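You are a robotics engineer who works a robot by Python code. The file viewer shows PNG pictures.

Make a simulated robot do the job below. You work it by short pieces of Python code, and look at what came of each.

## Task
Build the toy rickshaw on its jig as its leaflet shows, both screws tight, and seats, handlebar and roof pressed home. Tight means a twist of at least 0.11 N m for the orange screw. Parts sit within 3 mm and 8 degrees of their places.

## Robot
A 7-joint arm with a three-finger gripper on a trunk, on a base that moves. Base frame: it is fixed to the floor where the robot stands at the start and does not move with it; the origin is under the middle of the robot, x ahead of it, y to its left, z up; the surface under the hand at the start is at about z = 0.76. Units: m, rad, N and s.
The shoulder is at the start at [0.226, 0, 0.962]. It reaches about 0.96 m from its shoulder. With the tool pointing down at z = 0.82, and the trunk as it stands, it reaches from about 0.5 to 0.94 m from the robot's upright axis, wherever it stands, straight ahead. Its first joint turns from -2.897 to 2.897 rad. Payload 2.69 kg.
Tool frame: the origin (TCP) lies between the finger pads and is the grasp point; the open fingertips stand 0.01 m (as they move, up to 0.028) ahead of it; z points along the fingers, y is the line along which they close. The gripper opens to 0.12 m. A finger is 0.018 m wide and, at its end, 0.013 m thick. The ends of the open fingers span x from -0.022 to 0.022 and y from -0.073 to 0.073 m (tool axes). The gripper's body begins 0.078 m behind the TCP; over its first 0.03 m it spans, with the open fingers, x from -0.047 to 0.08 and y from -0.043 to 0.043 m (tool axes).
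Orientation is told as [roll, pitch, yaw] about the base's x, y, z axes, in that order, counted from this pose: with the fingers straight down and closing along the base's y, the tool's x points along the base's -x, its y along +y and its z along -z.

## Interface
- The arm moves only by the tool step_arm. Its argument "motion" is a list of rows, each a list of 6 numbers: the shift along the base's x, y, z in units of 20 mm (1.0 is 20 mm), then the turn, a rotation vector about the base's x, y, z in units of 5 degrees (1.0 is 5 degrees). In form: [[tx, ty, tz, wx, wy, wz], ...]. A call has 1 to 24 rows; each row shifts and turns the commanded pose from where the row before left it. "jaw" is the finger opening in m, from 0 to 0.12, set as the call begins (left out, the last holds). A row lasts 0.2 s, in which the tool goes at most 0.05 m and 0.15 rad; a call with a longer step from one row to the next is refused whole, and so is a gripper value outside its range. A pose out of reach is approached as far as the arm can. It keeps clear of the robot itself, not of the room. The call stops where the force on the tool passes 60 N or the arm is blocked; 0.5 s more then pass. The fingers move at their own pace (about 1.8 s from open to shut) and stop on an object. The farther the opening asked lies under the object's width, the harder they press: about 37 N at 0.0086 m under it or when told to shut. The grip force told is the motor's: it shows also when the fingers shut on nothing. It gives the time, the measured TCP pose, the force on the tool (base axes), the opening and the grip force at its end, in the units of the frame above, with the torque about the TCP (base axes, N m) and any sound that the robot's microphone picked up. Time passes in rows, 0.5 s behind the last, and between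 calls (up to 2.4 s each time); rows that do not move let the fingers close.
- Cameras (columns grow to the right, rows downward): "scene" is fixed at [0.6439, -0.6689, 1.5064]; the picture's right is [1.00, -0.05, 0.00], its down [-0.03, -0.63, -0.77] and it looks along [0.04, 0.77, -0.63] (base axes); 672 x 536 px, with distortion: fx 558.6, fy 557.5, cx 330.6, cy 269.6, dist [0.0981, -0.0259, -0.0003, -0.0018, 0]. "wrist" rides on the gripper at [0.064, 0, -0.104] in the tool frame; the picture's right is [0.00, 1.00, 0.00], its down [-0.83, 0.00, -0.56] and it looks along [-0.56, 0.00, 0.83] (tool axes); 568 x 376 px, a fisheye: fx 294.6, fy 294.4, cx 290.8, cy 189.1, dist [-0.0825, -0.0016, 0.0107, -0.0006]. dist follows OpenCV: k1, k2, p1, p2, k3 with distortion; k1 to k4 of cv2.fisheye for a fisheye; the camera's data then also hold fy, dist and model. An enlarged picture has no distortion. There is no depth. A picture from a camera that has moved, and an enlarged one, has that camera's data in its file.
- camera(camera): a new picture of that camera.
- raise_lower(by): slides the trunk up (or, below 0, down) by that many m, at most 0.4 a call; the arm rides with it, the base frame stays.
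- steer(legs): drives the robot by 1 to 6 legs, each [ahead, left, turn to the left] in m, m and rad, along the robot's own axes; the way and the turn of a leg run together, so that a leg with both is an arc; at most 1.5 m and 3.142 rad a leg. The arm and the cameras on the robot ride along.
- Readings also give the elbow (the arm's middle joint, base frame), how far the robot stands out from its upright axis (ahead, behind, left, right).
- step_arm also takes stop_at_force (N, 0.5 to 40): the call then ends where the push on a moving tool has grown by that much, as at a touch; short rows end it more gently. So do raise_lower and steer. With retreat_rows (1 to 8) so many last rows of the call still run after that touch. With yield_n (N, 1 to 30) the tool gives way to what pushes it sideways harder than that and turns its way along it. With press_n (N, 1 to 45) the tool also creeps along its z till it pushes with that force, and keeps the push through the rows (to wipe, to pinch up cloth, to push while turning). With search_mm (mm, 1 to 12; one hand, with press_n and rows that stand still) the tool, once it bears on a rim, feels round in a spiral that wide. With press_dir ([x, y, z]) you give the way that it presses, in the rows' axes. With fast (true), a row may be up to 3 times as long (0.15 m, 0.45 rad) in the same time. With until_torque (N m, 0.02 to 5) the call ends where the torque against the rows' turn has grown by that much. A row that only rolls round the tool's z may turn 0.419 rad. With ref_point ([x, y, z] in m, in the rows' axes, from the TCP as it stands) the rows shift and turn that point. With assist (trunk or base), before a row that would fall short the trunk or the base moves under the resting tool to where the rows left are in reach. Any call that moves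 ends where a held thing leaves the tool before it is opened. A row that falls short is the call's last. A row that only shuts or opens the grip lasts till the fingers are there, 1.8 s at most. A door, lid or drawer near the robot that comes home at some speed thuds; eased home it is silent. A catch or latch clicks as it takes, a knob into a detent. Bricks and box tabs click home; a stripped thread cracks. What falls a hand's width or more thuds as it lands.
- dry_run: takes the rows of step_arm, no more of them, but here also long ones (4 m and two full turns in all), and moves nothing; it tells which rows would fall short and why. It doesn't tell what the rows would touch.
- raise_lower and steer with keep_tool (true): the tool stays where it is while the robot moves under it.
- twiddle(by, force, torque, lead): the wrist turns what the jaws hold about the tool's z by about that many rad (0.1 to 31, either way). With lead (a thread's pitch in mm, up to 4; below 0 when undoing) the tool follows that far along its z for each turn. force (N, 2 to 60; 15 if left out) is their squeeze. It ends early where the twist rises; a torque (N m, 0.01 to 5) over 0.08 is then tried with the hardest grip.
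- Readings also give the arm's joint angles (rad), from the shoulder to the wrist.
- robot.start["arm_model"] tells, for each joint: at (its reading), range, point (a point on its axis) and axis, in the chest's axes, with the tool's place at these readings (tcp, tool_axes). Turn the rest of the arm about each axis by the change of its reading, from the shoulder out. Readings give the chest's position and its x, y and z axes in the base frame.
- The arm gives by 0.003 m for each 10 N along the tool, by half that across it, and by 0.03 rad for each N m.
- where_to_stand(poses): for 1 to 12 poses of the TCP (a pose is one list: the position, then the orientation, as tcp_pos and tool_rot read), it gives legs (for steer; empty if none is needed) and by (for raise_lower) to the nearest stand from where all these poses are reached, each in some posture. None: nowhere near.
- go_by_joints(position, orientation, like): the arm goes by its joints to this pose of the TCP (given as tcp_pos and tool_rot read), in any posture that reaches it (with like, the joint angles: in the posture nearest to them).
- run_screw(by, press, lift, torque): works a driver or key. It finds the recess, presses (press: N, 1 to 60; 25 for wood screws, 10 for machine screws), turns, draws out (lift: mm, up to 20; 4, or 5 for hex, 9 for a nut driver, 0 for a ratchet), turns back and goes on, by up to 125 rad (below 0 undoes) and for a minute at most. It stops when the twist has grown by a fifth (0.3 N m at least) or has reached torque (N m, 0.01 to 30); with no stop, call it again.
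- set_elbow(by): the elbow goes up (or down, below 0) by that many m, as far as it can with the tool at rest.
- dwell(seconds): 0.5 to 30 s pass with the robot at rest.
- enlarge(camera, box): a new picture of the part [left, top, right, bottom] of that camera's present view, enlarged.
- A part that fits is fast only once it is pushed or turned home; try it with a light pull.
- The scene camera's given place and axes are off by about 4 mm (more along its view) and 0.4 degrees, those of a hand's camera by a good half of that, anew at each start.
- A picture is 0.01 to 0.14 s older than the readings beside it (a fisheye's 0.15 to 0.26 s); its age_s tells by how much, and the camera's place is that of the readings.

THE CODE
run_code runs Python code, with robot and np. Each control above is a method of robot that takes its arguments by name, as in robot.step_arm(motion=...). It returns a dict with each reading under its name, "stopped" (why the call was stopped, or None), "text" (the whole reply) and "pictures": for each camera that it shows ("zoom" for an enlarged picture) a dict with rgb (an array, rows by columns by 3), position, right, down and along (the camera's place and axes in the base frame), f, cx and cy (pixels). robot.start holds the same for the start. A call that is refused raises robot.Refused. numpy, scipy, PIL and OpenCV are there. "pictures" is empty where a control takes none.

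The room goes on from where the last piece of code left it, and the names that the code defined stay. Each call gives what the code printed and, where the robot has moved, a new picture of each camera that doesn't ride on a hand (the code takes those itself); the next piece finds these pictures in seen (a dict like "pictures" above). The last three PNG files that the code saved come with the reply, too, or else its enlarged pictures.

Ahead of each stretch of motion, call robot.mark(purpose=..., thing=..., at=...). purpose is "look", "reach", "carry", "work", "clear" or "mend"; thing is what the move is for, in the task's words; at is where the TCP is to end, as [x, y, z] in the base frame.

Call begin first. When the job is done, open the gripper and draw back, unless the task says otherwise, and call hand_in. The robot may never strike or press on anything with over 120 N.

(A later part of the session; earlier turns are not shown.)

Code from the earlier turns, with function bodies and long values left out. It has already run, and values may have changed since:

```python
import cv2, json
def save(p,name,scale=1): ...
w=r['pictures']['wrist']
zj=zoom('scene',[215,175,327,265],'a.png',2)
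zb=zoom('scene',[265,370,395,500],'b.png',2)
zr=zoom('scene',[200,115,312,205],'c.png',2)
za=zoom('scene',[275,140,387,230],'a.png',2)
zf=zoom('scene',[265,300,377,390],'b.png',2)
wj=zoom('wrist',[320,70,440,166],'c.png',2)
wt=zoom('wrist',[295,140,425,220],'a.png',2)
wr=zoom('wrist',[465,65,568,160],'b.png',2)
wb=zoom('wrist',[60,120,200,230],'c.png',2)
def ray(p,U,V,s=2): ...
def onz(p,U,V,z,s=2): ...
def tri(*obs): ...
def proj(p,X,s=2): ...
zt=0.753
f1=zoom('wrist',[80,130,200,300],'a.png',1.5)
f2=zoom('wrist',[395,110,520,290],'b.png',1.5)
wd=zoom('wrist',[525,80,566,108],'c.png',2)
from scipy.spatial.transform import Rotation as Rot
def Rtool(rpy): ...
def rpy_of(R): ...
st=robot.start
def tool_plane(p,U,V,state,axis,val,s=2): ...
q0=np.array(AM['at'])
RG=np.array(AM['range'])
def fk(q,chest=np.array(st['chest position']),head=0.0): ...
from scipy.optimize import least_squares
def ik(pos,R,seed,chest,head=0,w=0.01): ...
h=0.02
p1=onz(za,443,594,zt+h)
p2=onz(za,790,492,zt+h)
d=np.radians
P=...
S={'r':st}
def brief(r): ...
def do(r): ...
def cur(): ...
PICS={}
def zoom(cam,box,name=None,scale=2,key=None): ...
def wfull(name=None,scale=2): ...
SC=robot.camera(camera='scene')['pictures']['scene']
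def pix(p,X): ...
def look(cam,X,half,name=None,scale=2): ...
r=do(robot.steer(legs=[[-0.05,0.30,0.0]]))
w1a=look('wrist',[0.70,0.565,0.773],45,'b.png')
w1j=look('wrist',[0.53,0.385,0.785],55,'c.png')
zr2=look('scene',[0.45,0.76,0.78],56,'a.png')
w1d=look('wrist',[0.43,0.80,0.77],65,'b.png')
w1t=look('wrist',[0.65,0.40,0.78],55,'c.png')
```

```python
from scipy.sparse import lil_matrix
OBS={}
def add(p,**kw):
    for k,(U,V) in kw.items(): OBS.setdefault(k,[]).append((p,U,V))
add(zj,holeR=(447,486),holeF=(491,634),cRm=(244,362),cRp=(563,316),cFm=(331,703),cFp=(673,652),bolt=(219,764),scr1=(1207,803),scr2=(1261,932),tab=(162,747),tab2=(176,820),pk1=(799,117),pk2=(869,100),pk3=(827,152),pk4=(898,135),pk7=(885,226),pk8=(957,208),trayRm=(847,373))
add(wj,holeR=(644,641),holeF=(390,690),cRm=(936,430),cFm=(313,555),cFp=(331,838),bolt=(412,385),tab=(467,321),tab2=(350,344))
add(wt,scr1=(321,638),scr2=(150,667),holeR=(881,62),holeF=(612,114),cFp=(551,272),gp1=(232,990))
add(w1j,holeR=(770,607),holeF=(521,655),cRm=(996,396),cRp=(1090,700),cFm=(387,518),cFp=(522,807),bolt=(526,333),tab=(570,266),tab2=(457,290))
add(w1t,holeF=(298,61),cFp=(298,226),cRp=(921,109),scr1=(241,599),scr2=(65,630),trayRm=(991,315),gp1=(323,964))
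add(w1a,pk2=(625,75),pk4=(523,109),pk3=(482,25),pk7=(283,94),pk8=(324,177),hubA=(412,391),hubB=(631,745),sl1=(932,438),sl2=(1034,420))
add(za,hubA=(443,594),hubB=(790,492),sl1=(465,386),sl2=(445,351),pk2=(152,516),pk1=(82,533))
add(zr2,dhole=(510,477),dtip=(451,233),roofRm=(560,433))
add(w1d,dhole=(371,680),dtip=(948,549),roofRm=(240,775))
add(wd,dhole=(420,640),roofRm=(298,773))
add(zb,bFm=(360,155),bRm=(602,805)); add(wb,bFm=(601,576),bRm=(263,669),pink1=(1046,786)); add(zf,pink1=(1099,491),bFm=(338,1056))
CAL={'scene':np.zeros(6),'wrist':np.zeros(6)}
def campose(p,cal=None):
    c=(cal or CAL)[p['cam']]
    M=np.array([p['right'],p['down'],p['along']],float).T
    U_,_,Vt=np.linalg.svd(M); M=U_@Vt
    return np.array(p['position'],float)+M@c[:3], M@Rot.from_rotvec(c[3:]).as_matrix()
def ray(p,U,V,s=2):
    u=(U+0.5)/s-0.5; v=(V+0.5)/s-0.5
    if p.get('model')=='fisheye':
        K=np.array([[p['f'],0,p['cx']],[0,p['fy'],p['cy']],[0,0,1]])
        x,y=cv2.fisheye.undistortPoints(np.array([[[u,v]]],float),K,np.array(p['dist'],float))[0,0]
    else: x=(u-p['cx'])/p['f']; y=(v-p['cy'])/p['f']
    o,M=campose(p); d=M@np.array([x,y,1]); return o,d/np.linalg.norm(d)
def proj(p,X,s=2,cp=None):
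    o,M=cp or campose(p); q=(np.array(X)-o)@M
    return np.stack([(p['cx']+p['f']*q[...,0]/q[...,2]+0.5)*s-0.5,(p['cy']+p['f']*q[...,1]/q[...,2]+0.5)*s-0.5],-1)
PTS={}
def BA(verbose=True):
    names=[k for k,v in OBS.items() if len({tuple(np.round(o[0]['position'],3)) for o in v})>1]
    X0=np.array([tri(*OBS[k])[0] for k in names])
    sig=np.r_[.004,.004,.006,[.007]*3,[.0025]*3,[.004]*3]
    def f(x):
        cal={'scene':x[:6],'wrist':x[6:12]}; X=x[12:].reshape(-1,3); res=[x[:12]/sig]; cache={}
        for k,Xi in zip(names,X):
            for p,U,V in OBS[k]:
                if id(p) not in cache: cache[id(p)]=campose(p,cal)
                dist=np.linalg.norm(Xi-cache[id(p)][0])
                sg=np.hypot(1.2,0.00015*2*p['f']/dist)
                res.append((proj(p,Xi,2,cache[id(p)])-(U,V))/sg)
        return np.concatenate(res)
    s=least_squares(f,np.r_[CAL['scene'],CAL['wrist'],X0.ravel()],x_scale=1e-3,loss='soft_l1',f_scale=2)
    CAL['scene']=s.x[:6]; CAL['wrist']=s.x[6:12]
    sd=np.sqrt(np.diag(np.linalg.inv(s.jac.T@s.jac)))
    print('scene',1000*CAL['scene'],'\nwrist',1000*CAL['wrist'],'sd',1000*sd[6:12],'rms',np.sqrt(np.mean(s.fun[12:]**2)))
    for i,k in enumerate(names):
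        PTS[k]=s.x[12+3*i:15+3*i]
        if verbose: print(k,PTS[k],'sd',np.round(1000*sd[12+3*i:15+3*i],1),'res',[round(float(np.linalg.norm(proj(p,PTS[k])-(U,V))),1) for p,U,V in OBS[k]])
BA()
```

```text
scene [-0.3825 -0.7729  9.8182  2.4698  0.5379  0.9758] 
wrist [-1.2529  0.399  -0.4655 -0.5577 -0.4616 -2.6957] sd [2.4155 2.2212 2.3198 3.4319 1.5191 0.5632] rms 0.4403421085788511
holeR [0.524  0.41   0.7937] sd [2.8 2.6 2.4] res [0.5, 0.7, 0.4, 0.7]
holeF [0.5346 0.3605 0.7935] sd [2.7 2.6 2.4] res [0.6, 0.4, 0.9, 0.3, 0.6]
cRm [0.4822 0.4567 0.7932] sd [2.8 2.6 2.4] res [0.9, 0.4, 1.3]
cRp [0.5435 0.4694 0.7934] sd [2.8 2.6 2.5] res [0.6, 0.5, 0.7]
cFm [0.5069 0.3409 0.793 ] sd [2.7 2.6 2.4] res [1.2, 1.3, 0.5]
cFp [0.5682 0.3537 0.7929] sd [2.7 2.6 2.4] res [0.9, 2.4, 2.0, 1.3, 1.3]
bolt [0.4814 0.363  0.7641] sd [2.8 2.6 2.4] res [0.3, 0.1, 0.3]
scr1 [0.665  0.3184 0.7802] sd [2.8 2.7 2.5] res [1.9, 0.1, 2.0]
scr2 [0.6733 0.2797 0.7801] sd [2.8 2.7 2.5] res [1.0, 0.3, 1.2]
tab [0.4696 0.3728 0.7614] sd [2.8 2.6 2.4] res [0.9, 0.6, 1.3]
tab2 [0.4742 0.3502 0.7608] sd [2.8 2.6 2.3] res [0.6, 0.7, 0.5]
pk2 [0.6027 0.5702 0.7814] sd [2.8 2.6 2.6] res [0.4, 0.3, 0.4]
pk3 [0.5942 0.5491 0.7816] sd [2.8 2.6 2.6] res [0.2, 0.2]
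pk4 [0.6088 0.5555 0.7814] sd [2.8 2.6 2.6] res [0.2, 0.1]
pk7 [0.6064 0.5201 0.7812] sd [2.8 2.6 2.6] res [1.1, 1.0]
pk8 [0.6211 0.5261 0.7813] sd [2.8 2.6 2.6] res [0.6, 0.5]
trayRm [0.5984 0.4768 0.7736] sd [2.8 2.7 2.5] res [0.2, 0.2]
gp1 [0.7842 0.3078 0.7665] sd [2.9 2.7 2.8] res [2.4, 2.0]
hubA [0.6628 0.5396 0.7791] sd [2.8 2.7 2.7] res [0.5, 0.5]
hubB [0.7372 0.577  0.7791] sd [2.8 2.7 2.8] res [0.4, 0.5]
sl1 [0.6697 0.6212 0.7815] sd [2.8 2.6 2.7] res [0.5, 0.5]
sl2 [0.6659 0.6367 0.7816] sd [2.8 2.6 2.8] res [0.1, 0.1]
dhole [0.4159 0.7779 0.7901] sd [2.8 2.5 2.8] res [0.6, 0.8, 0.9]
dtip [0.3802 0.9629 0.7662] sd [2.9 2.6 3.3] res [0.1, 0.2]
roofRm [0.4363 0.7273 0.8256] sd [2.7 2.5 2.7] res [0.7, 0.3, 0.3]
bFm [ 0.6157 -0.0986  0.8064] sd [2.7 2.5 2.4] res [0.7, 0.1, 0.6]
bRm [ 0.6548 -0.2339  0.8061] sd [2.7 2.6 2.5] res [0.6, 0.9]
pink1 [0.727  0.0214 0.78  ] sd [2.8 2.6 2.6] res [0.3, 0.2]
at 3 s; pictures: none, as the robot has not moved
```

```python
def Ryaw(deg): return Rtool([0,0,np.radians(deg)])
def plan(pts,rotvec=None,vmax=0.04,wmax=0.14,rwin=(0,1),blend=0.04,ramp=2.0,p0=None,nmin=2):
    """rounded polyline from the present TCP through pts; turn rotvec (base axes) spread over rwin of the way"""
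    p0=cur()[0] if p0 is None else np.array(p0,float)
    W=[p0]+[np.array(p,float) for p in pts]; D=[W[0]]
    for i in range(1,len(W)-1):
        a,b,c=W[i-1],W[i],W[i+1]; la,lc=np.linalg.norm(b-a),np.linalg.norm(c-b)
        A=b+(a-b)/la*min(blend,la*0.5); Cc=b+(c-b)/lc*min(blend,lc*0.5)
        D+= [D[-1]+(A-D[-1])*t for t in np.linspace(0,1,40)[1:]]
        D+=[(1-t)**2*A+2*t*(1-t)*b+t*t*Cc for t in np.linspace(0,1,20)[1:]]
    D+=[D[-1]+(W[-1]-D[-1])*t for t in np.linspace(0,1,60)[1:]]
    D=np.array(D); s=np.r_[0,np.cumsum(np.linalg.norm(np.diff(D,axis=0),axis=1))]
    fr=s/s[-1] if s[-1]>1e-6 else np.linspace(0,1,len(s))
    rv=np.zeros(3) if rotvec is None else np.array(rotvec,float)
    g=np.clip((fr-rwin[0])/(rwin[1]-rwin[0]),0,1)
    cost=np.r_[0,np.cumsum(np.maximum(np.diff(s)/vmax,np.diff(g)*np.linalg.norm(rv)/wmax)+1e-9)]
    n=nmin
    while True:
        k=np.arange(n); v=np.minimum(1,np.minimum((k+1)/(ramp+1),(n-k)/(ramp+1)))
        if v.sum()>=cost[-1]: break
        n+=1
    c=np.r_[0,np.cumsum(v)]/v.sum()*cost[-1]
    Pp=np.stack([np.interp(c,cost,D[:,i]) for i in range(3)],1); G=np.interp(c,cost,g)
    return np.c_[np.diff(Pp,axis=0)/0.02,np.diff(G)[:,None]*rv/np.radians(5)]
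def rv_to(R): return Rot.from_matrix(R@cur()[1].T).as_rotvec()
def run(rows,**kw):
    rows=[list(map(float,x)) for x in rows]; k=int(np.ceil(len(rows)/24)); m=int(np.ceil(len(rows)/k))
    for i in range(0,len(rows),m):
        r=do(robot.step_arm(motion=rows[i:i+m],**kw))
        if r.get('stopped'): break
    return r
def go(pts,R=None,rotvec=None,jaw=None,pk={},**kw):
    if np.ndim(pts)==1: pts=[pts]
    rows=plan(pts,rv_to(R) if R is not None else rotvec,**pk)
    if jaw is not None: kw['jaw']=jaw
    return run(rows,**kw)
def mark(p,t,at): robot.mark(purpose=p,thing=t,at=[float(round(x,4)) for x in at])
dirA=PTS['hubB']-PTS['hubA']; dirA/=np.linalg.norm(dirA); cA=PTS['hubA']+0.0486*dirA; yawA=np.degrees(np.arctan2(dirA[1],dirA[0]))-90
print(cA,yawA)
tgt=[cA[0],cA[1],0.865]
rows=plan([[0.66,0.535,0.95],tgt],rv_to(Ryaw(yawA)),blend=0.08); print(len(rows)); print(robot.dry_run(motion=rows.tolist())['text'])
mark('reach','rear axle with wheels',tgt)
run(rows)
w2=wfull('a.png')
w2a=look('wrist',cA,95,'b.png')
s2=look('scene',[0.70,0.57,0.90],90,'c.png')
```

```text
[0.7062 0.5614 0.7791] -63.326208279789086
13
every row is in reach
t=6.1 | tcp_pos=[0.7067 0.5628 0.8657] | tool_rot=[ -0.06   0.   -63.14] | force=[ 0.2 -0.3  0.4] | moment=[0.   0.03 0.05] | finger_gap=0.1198 | grip_force=0.0 | joint angles=[ 0.234  1.829 -1.525  1.342 -1.328  1.674 -0.911]
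   >> None ["joints allow a turn about the tool's z of: [4.014, -2.094]"]
at 6 s; pictures: scene, a.png, b.png, c.png
```

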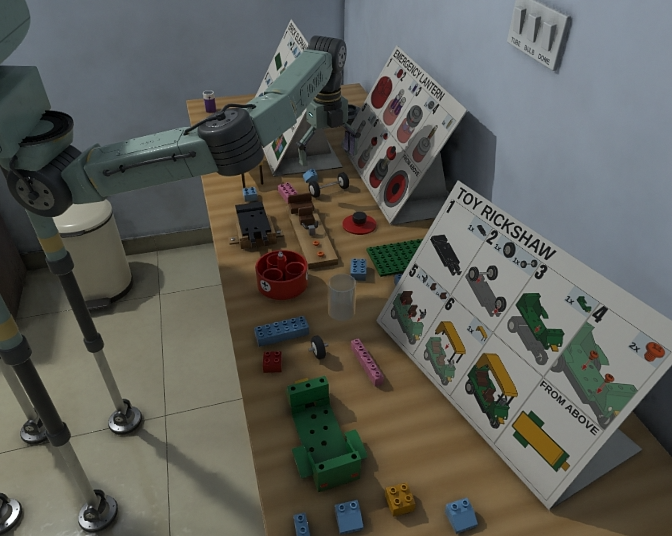

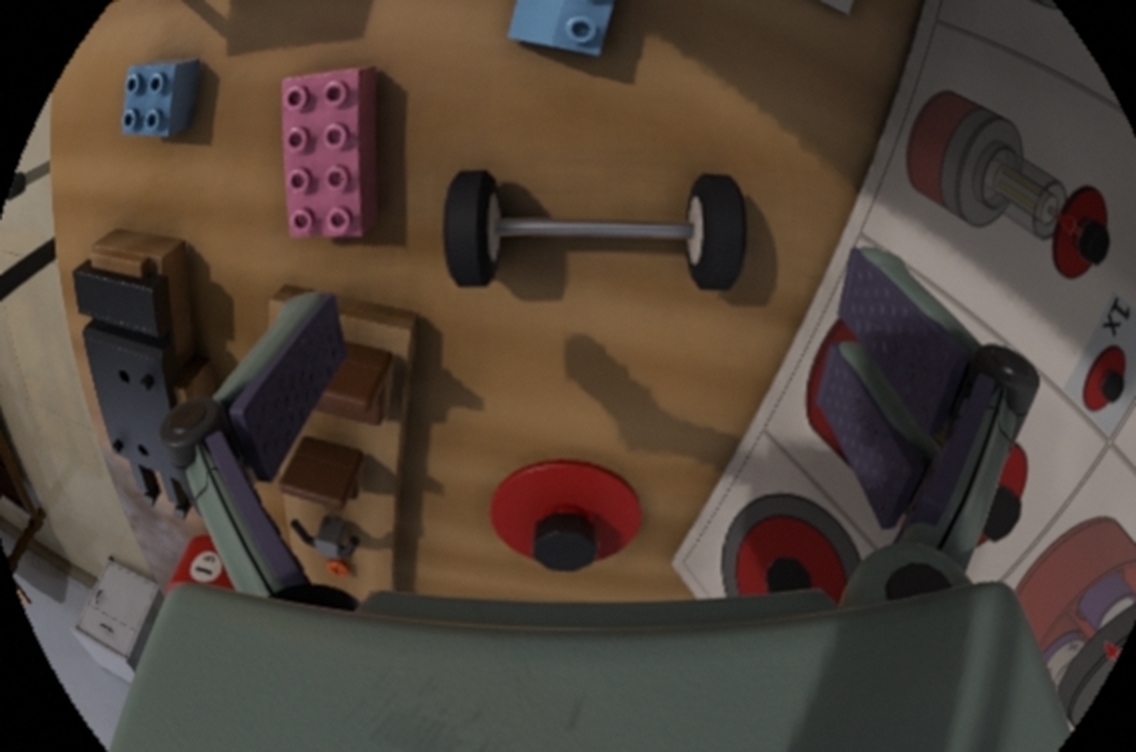

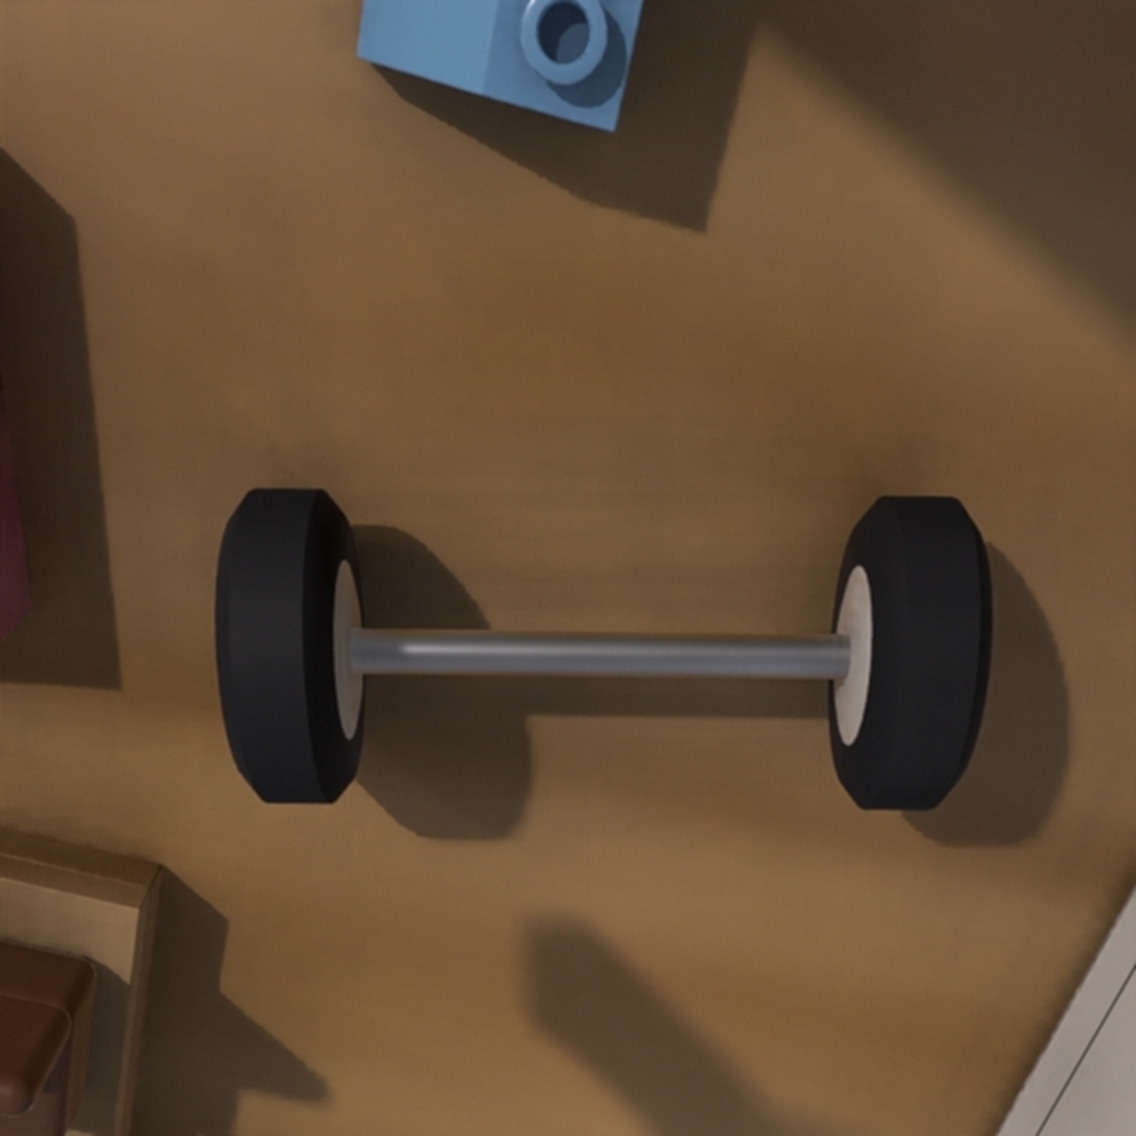

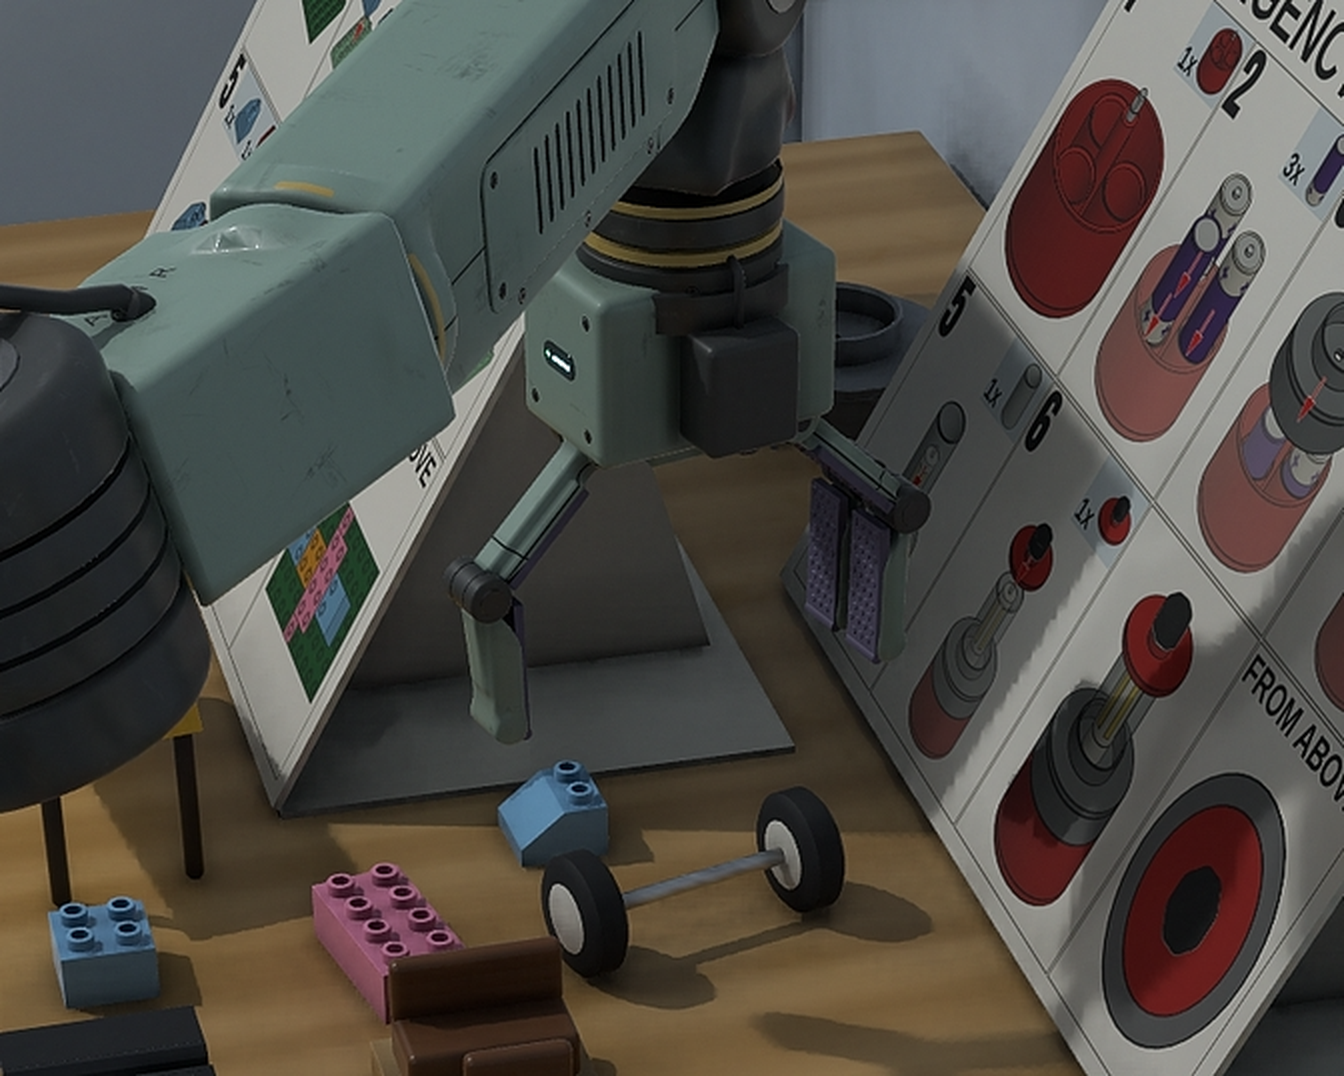

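```python
w2p=look('wrist',[0.607,0.545,0.781],55,'a.png')
w2j=look('wrist',[0.52,0.43,0.79],45,'b.png')
w2t=look('wrist',[0.65,0.37,0.78],45,'c.png')
for p in (w2p,w2j,w2t):
    print({k:np.round(proj(p,X)).tolist() for k,X in PTS.items() if (proj(p,X)>0).all() and (proj(p,X)<1136).all()})
p=w2p; print(p['R'].T@(p['position']-p['tcp']), p['R'].T@p['right'],p['R'].T@p['along'])
```

```text
{'pk2': [736.0, 430.0], 'pk3': [612.0, 597.0], 'pk4': [769.0, 608.0], 'pk7': [685.0, 899.0], 'pk8': [826.0, 911.0]}
{'holeR': [756.0, 709.0], 'holeF': [841.0, 920.0], 'cRm': [397.0, 357.0], 'cRp': [876.0, 467.0], 'cFm': [686.0, 935.0], 'cFp': [1034.0, 996.0], 'bolt': [661.0, 720.0], 'tab': [598.0, 653.0], 'tab2': [643.0, 744.0]}
{'scr1': [709.0, 775.0], 'scr2': [709.0, 952.0]}
[ 0.0651 -0.0013 -0.1038] [0.0036 0.9999 0.0008] [-0.5567  0.0014  0.8306]
at 6 s; pictures: a.png, b.png, c.png
```

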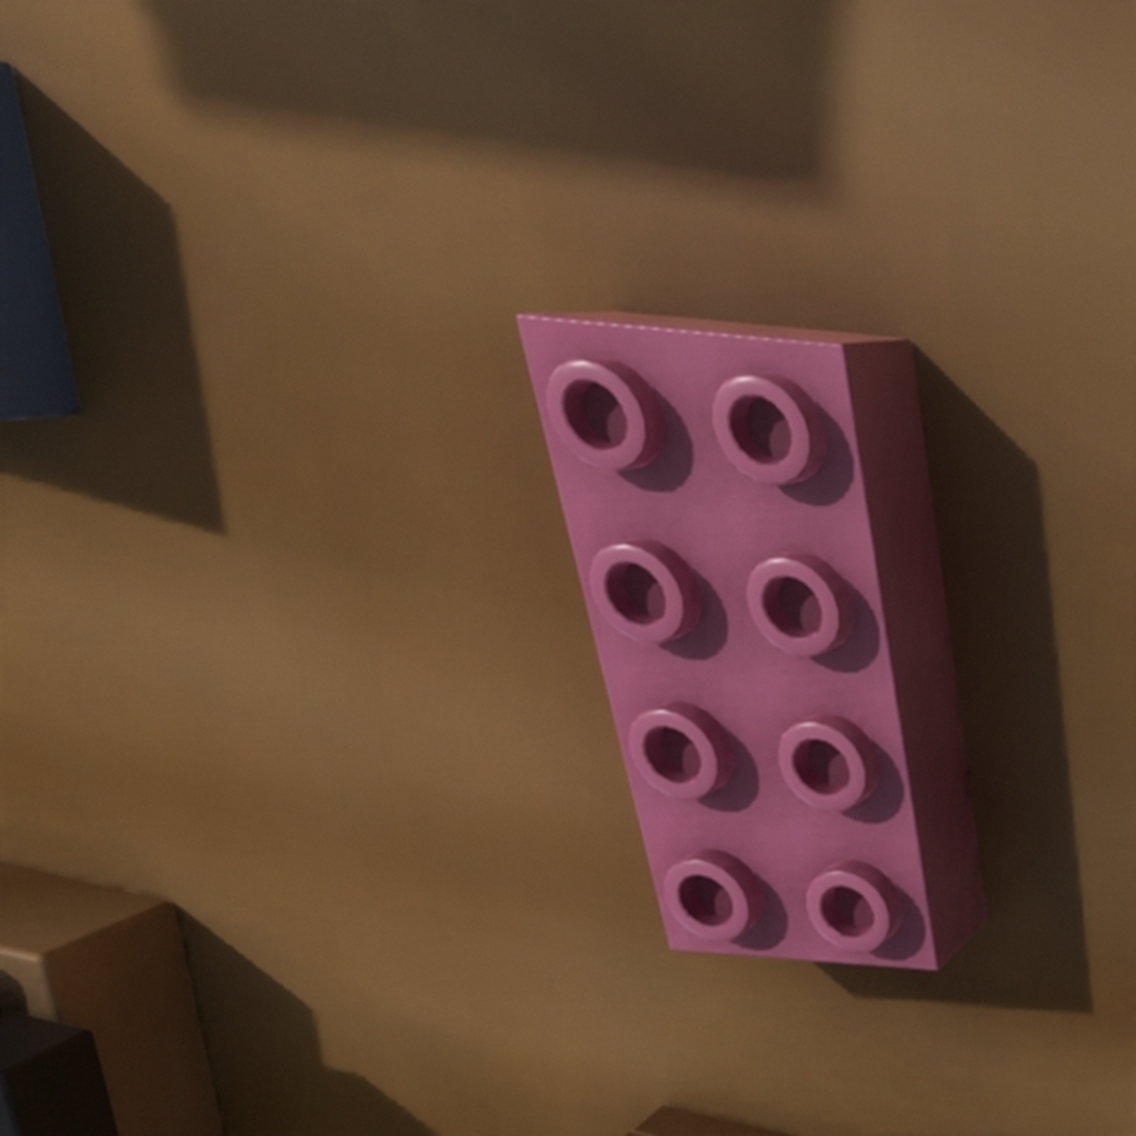

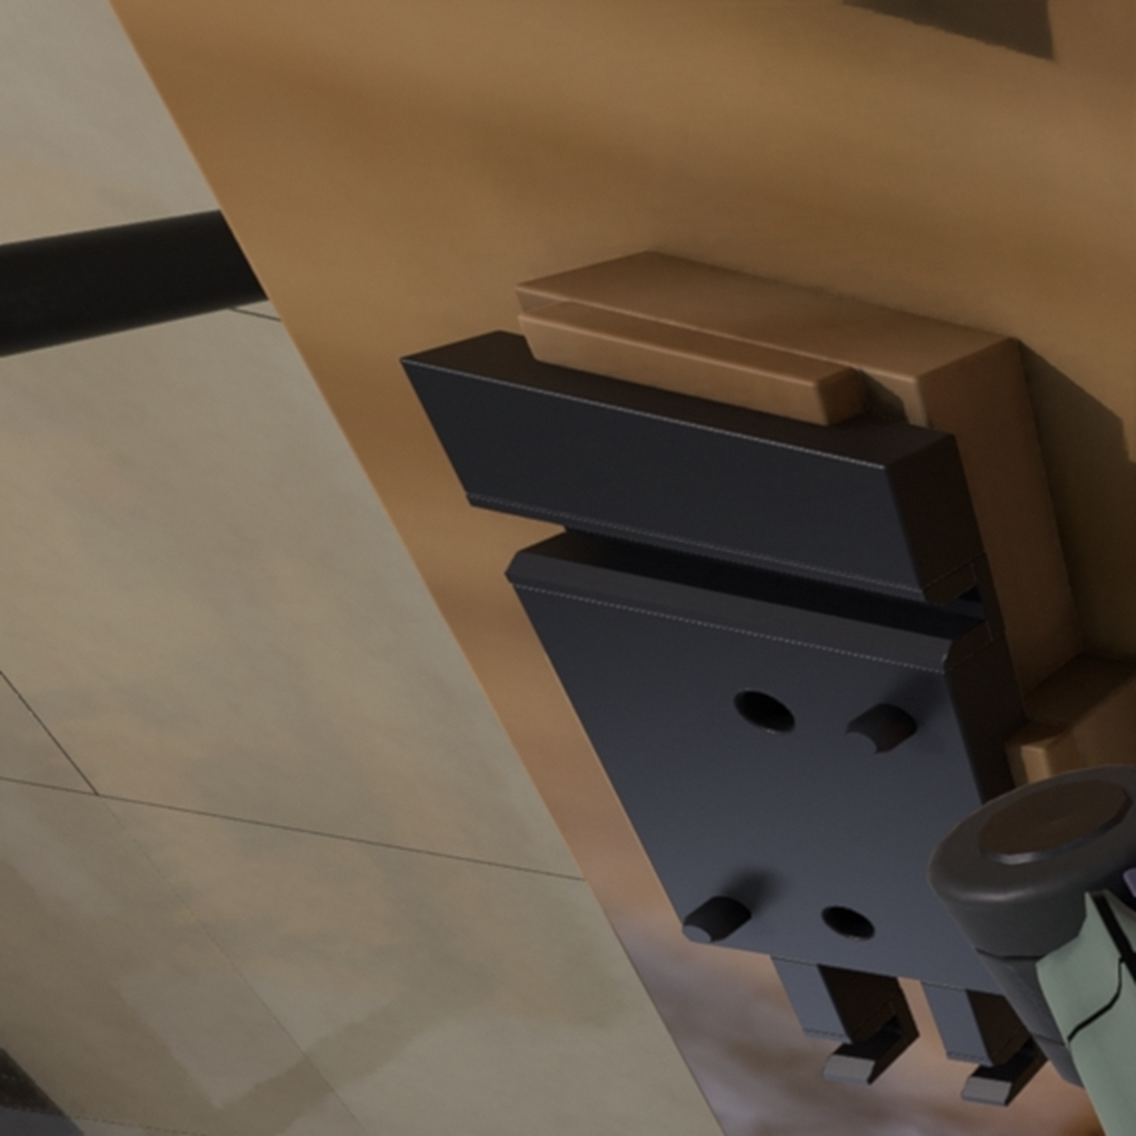

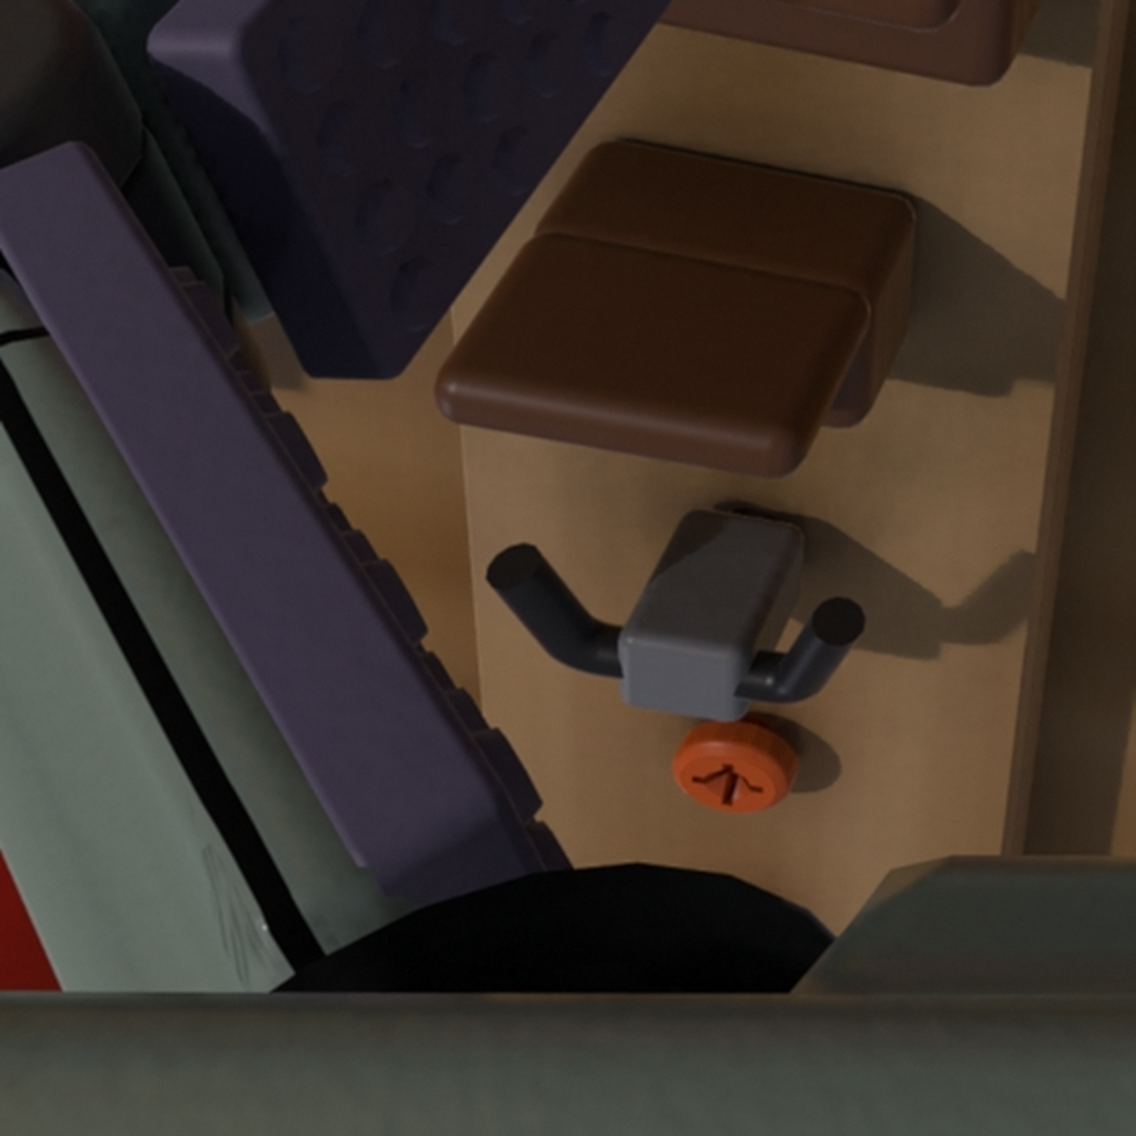

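```python
add(w2p,pk1=(594,415),pk2=(760,430),pk3=(634,594),pk4=(792,607),pk7=(705,899),pk8=(847,912))
add(w2j,holeR=(765,711),holeF=(848,923),cRm=(401,360),cRp=(885,468),pinR=(863,742),pinF=(698,934))
add(w2t,scr1=(729,782)); add(w2a,sl1=(563,35),hubB=(853,655))
add(zj,pinF=(377,630),pinR=(551,432)); add(wj,pinF=(381,603),pinR=(672,742))
BA()
for p in (wj,w1j,w2p):
    o,M=campose(p); print(p['R'].T@(o-p['tcp']), (p['R'].T@M).T.ravel())
```

```text
scene [ 2.023  -1.2065  6.5717  2.0122  0.3644  1.1269] 
wrist [-2.7806  0.8882  0.2844 -3.1491  1.6659 -1.8238] sd [0.6058 1.3347 1.9013 1.4037 0.8853 0.3633] rms 0.5834016737240796
holeR [0.5258 0.4096 0.794 ] sd [0.4 0.4 2.3] res [0.3, 0.5, 0.1, 0.3, 0.3]
holeF [0.5364 0.3601 0.794 ] sd [0.4 0.3 2.3] res [1.3, 0.9, 0.5, 1.3, 0.7, 1.4]
cRm [0.4839 0.4561 0.7939] sd [0.4 0.4 2.3] res [1.0, 0.6, 1.7, 0.5]
cRp [0.5452 0.4691 0.7939] sd [0.4 0.4 2.3] res [1.2, 0.8, 0.5, 0.6]
cFm [0.5087 0.3406 0.7932] sd [0.4 0.4 2.3] res [1.6, 2.0, 1.1]
cFp [0.5701 0.3533 0.7932] sd [0.4 0.3 2.3] res [0.9, 2.3, 1.4, 1.1, 0.9]
bolt [0.4832 0.3627 0.7644] sd [0.4 0.4 2.3] res [0.7, 0.8, 0.6]
scr1 [0.6671 0.3179 0.7808] sd [0.4 0.3 2.3] res [1.2, 1.1, 4.0, 2.6]
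scr2 [0.6755 0.2794 0.7802] sd [0.4 0.3 2.3] res [1.2, 0.6, 1.8]
tab [0.4714 0.3725 0.7616] sd [0.4 0.4 2.3] res [0.7, 1.4, 1.2]
tab2 [0.4761 0.3499 0.761 ] sd [0.4 0.4 2.3] res [1.7, 1.6, 1.2]
pk1 [0.5901 0.5638 0.7819] sd [0.5 0.4 2.3] res [0.2, 0.5, 0.2]
pk2 [0.6047 0.5699 0.7819] sd [0.5 0.4 2.3] res [0.1, 0.2, 0.9, 0.6]
pk3 [0.5961 0.549  0.7819] sd [0.5 0.4 2.3] res [0.4, 1.4, 1.0]
pk4 [0.6108 0.5552 0.7817] sd [0.5 0.4 2.3] res [0.5, 0.7, 0.4]
pk7 [0.6084 0.5198 0.7816] sd [0.5 0.4 2.3] res [0.8, 0.9, 0.4]
pk8 [0.6231 0.5258 0.7816] sd [0.5 0.4 2.3] res [0.5, 0.4, 0.3]
trayRm [0.6004 0.4765 0.7739] sd [0.5 0.4 2.3] res [0.0, 0.0]
gp1 [0.7864 0.3075 0.7669] sd [0.8 0.4 2.4] res [3.0, 2.5]
hubA [0.6648 0.5392 0.7795] sd [0.5 0.4 2.3] res [0.4, 0.4]
hubB [0.7394 0.5768 0.7795] sd [0.5 0.3 2.4] res [0.9, 0.5, 0.6]
sl1 [0.672  0.6208 0.782 ] sd [0.5 0.3 2.4] res [1.1, 0.8, 1.0]
sl2 [0.668  0.6364 0.7821] sd [0.6 0.4 2.4] res [0.1, 0.1]
dhole [0.4176 0.7772 0.7911] sd [0.6 0.8 2.5] res [0.4, 0.8, 0.7]
dtip [0.3819 0.9623 0.767 ] sd [0.7 1.3 2.8] res [0.1, 0.1]
roofRm [0.438  0.7266 0.8265] sd [0.5 0.7 2.4] res [0.7, 0.4, 0.5]
bFm [ 0.6177 -0.0991  0.8058] sd [0.4 0.5 2.3] res [0.7, 0.4, 0.5]
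bRm [ 0.6569 -0.2346  0.8052] sd [0.4 0.6 2.3] res [0.8, 1.3]
pink1 [0.7293 0.0209 0.7797] sd [0.4 0.5 2.4] res [0.2, 0.1]
pinR [0.5452 0.4176 0.8004] sd [0.4 0.4 2.3] res [0.7, 2.7, 2.9]
pinF [0.5163 0.3533 0.8005] sd [0.4 0.4 2.3] res [0.7, 2.1, 0.9]
[ 0.0629 -0.0019 -0.1031] [ 0.009   1.     -0.0017 -0.8296  0.0066 -0.5583 -0.5583  0.0064  0.8296]
[ 0.0626 -0.0011 -0.1045] [ 0.008   1.     -0.0013 -0.8296  0.006  -0.5583 -0.5583  0.0055  0.8296]
[ 0.0642 -0.0041 -0.1041] [ 0.0061  1.      0.0004 -0.8289  0.0053 -0.5593 -0.5593  0.003   0.8289]
at 6 s; pictures: none, as the robot has not moved
```

```python
MOUNT=[]
def orth(M): U_,_,Vt=np.linalg.svd(M); return U_@Vt
def logmount(p):
    MOUNT.append((p['R'].T@(p['position']-p['tcp']), p['R'].T@np.array([p['right'],p['down'],p['along']]).T))
for p in (wj,w1j,w2p): logmount(p)
def hand(p):
    t=np.mean([m[0] for m in MOUNT]+[np.array([0.064,0,-0.104])]*5,0); Mr=orth(np.mean([m[1] for m in MOUNT],0))
    R=orth(np.array([p['right'],p['down'],p['along']]).T)@Mr.T
    return np.array(p['position'])-R@t, R
def reading(): return np.array(S['r']['tcp_pos'],float), Rtool(S['r']['tool_rot'])
def cur():
    if S.get('ct')!=S['r']['t']:
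        p=dict(robot.camera(camera='wrist')['pictures']['wrist']); p['tcp'],p['R']=reading(); logmount(p)
        S['ct']=S['r']['t']; S['cp']=p
    return hand(S['cp'])
def inhand(p,U,V,axis,val,s=2):
    o,d=ray(p,U,V,s); t,R=hand(p); o=R.T@(o-t); d=R.T@d
    return o+d*(val-o[axis])/d[axis]
for U,V in [(656,120),(687,243),(420,368),(496,497)]: print('thumb',1000*inhand(f1,U,V,1,-0.06,1.5))
for U,V in [(186,134),(148,258),(430,322),(355,472),(130,310),(102,408),(258,647)]: print('fing',1000*inhand(f2,U,V,1,0.06,1.5))
print(cur()[0],np.degrees(rpy_of(cur()[1])))
a1=onz(w2a,349,650,0.7795); a2=onz(w2a,853,655,0.7795); print(a1,a2,np.linalg.norm(a2-a1),np.degrees(np.arctan2(*(a2-a1)[1::-1])),np.linalg.norm(a1-PTS['hubA']))
cA=(a1+a2)/2
def ang(p,a,b): return np.arccos(ray(p,*a)[1]@ray(p,*b)[1])
dist=np.linalg.norm(cA-campose(w2a)[0]); print('rod d',dist*ang(w2a,(600,630),(600,677)))
dist=np.linalg.norm(a1-0.007*dirA-campose(w2a)[0]); print('wheel d',2*dist*np.sin(ang(w2a,(287,489),(300,802))/2))
# vehicle frame: origin front screw hole on chassis top, u forward, v left
def vframe():
    u=(PTS['cFm']+PTS['cFp']-PTS['cRm']-PTS['cRp'])+2*(PTS['holeF']-PTS['holeR']); u[2]=0; u/=np.linalg.norm(u)
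    return PTS['holeF'].copy(), np.array([u,[-u[1],u[0],0],[0,0,1]]).T
VO,VR=vframe(); yawV=np.degrees(np.arctan2(VR[1,0],VR[0,0])); print(VO,yawV)
def toV(X): return np.round(1000*(np.array(X)-VO)@VR,1)
def frV(u,v,h): return VO+VR@np.array([u,v,h])/1000
for k in ['holeR','cRm','cRp','cFm','cFp','pinF','pinR']: print(k,toV(PTS[k]))
zc=0.7938
for n,p,U,V in [('slotF-',w2j,513,585),('slotF+',w2j,945,670),('slotR-',w2j,467,493),('slotR+',w2j,922,591),('slotF-',wj,733,470),('slotR-',wj,821,451),('slotF-',w1j,802,435),('slotR-',w1j,880,419),('slotR+',wj,806,753),('slotF+',wj,724,769),
  ('fork- out',zj,420,765),('fork- in',zj,472,759),('fork+ in',zj,575,744),('fork+ out',zj,621,738),('fork- out',w2j,805,1031),('fork- in',w2j,846,1036),('fork- out',wj,200,641),('fork-in',wj,203,682),('fork+in',wj,213,766),('fork+out',wj,217,802)]: print(n,toV(onz(p,U,V,zc)))
for n,ob in [('tip- out',[(zj,437,806),(w2j,823,1077),(wj,131,655)]),('tip- in',[(zj,485,799),(w2j,868,1084),(wj,136,696)]),('tip+ in',[(zj,587,782),(w2j,962,1099),(wj,146,779)]),('tip+ out',[(zj,635,775),(w2j,1003,1104),(wj,151,813)])]:
    X,e=tri(*ob); print(n,toV(X),e)
X,e=tri((w2j,1015,338),(w1t,975,10)); 
print('table',tri((w2j,652,251),(w1j,1067,345)), tri((zr2,1015,957),(wr,374,1061)))
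print('chassis bottom',[toV(tri((w2j,497,331),(w1j,1004,371))[0]), toV(tri((w2j,953,435),(w1j,1098,668))[0])])
```

```text
thumb [  7.8576 -60.      12.3947]
thumb [ -9.2196 -60.      11.8388]
thumb [  9.3495 -60.     -37.2071]
thumb [ -6.7886 -60.     -35.6342]
fing [21.1811 60.     12.3435]
fing [ 3.4165 60.     12.3491]
fing [ 22.0466  60.     -35.5219]
fing [  5.5693  60.     -35.7673]
fing [-5.263  60.     12.9061]
fing [-22.4321  60.      12.3666]
fing [-20.4293  60.     -34.9879]
[0.705  0.5629 0.8657] [ -0.1115  -0.0354 -63.2107]
[0.6775 0.5458 0.7795] [0.7394 0.5768 0.7795] 0.0692600607690245 26.653821362873273 0.014230063166010349
rod d 0.0062457785485174775
wheel d 0.04126266991144103
[0.5364 0.3601 0.794 ] -77.88009026837648
holeR [-50.6   0.    0. ]
cRm [-104.9  -31.2   -0.1]
cRp [-104.7   31.5   -0.1]
cFm [ 13.3 -31.2  -0.8]
cFp [13.7 31.5 -0.8]
pinF [  2.5 -21.1   6.4]
pinR [-54.3  20.7   6.3]
slotF- [-67.1 -31.5  -0.2]
slotF+ [-67.5  31.4  -0.2]
slotR- [-83.5 -31.5  -0.2]
slotR+ [-83.   31.5  -0.2]
slotF- [-67.  -31.3  -0.2]
slotR- [-83.5 -31.6  -0.2]
slotF- [-68.3 -31.1  -0.2]
slotR- [-83.2 -31.1  -0.2]
slotR+ [-84.1  31.4  -0.2]
slotF+ [-67.5  31.6  -0.2]
fork- out [ 37.4 -18.9  -0.2]
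fork- in [38.  -9.5 -0.2]
fork+ in [38.4  9.2 -0.2]
fork+ out [38.7 17.5 -0.2]
fork- out [ 36.7 -17.7  -0.2]
fork- in [36.1 -9.9 -0.2]
fork- out [ 37.2 -18.2  -0.2]
fork-in [37.5 -9.4 -0.2]
fork+in [37.2  9.3 -0.2]
fork+out [37.1 17.5 -0.2]
tip- out [ 51.2 -18.    0.1] [0.2, 0.1, 0.2]
tip- in [51.2 -9.3  0.1] [0.1, 0.0, 0.1]
tip+ in [51.1  9.1  0.2] [0.1, 0.1, 0.1]
tip+ out [50.9 17.4 -0. ] [0.5, 0.3, 0.3]
table (array([0.4867, 0.4648, 0.759 ]), [0.2, 0.2]) (array([0.5378, 0.6081, 0.7601]), [0.2, 0.2])
chassis bottom [array([-104.9,  -31.1,  -13. ]), array([-104.6,   31.4,  -13.6])]
at 6 s; pictures: none, as the robot has not moved
```

```python
FX=-0.00065  # finger middle in my hand frame
ZT=0.759
RA=Ryaw(26.65-90)
g=np.array([cA[0],cA[1],0.7925])-RA[:,0]*FX
mark('reach','rear axle with wheels',g)
go(g,RA,jaw=0.113,pk=dict(vmax=0.025))
Z=[0]*6
run([Z,Z],jaw=0.093)
print(cur()[0],np.degrees(rpy_of(cur()[1])))
w3=wfull('a.png')
w3a=zoom('wrist',[150,110,440,300],'b.png')
```

```text
t=7.4 | tcp_pos=[0.7099 0.5619 0.7922] | tool_rot=[ -0.11   0.   -63.14] | force=[0.8 0.6 0.4] | moment=[ 0.01  0.02 -0.01] | finger_gap=0.1127 | grip_force=0.0 | joint angles=[ 0.244  1.738 -1.599  1.391 -1.4    1.576 -0.895]
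   >> None ["joints allow a turn about the tool's z of: [4.014, -2.094]"]
t=8.6 | tcp_pos=[0.7099 0.562  0.7924] | tool_rot=[ -0.11   0.   -63.14] | force=[ 0.2  0.  -0.1] | moment=[ 0.    0.02 -0.01] | finger_gap=0.0981 | grip_force=16.3 | joint angles=[ 0.244  1.738 -1.599  1.389 -1.4    1.576 -0.895]
   >> None ['mean force: [0.11, 0.33, 0.26]', "joints allow a turn about the tool's z of: [4.014, -2.094]"]
[0.7093 0.5622 0.7927] [ -0.1344   0.0015 -63.2087]
at 9 s; pictures: scene, a.png, b.png
```

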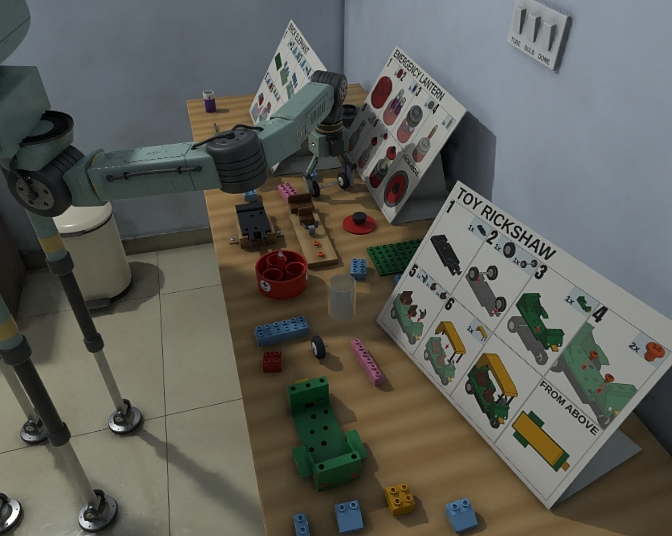

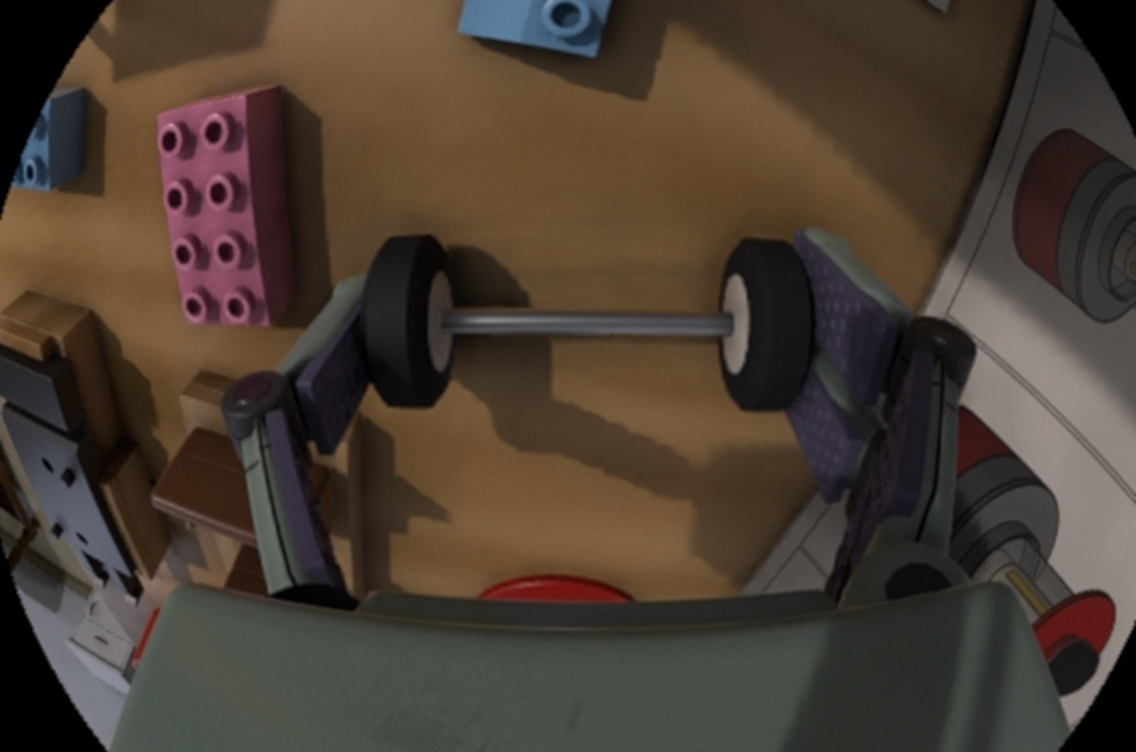

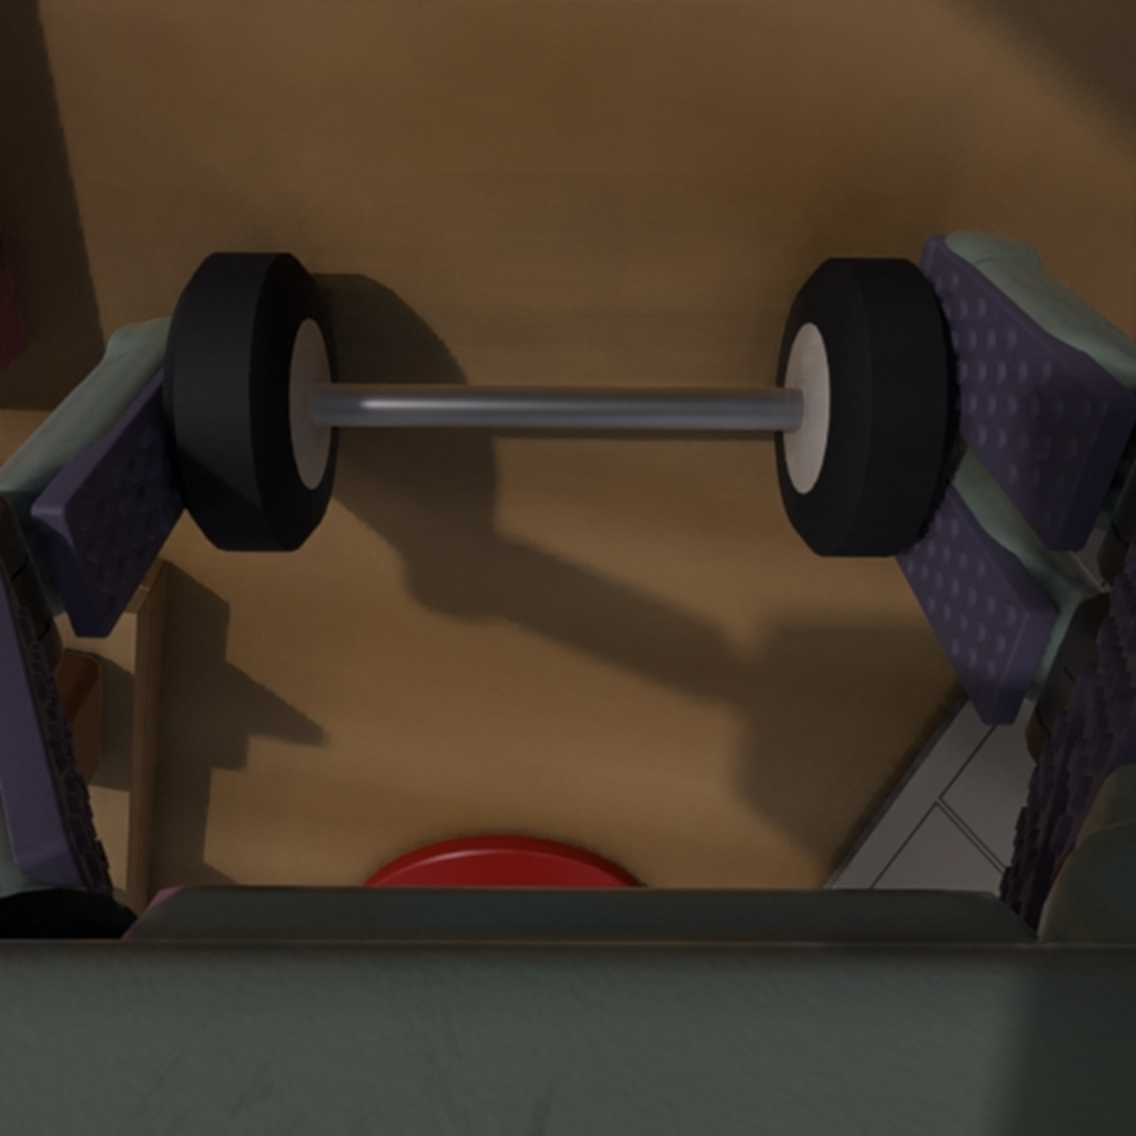

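```python
t,R=hand(w3a)
h1=R.T@(onz(w3a,312,404,0.7795)-t); h2=R.T@(onz(w3a,806,410,0.7795)-t); print(1000*h1,1000*h2)
print('tip',1000*inhand(w3a,926,240,0,0.0212),1000*inhand(w3a,926,240,1,0.049))
hA=(h1+h2)/2
RV=Ryaw(yawV)
tg=frV(-75.3,0,20)-RV@hA
mark('carry','rear axle with wheels',frV(-75.3,0,-6)-RV@hA)
p0=cur()[0]
go([[p0[0],p0[1],0.875],[tg[0],tg[1],0.875],tg],RV,pk=dict(rwin=(0.15,0.8),vmax=0.035))
print(cur()[0],tg,np.degrees(rpy_of(cur()[1])))
w4a=zoom('wrist',[160,70,430,300],'a.png')
s4=look('scene',frV(-50,0,10),56,'b.png')
```

```text
[ -0.0968 -34.9108  13.3008] [-0.4888 33.6283 13.14  ]
tip [21.2    47.778  20.4491] [20.1835 49.     23.457 ]
t=11.4 | tcp_pos=[0.5192 0.4351 0.8271] | tool_rot=[  0.17  -0.11 -77.81] | force=[ 0.3  0.1 -1.2] | moment=[0.04 0.02 0.01] | finger_gap=0.0981 | grip_force=16.0 | joint angles=[ 0.792  1.861 -1.408  2.224 -1.246  1.52  -0.335]
   >> None ["joints allow a turn about the tool's z of: [3.316, -2.618]"]
[0.5201 0.4351 0.8265] [0.5211 0.4342 0.8272] [  0.1428  -0.0344 -77.7886]
at 11 s; pictures: scene, a.png, b.png
```

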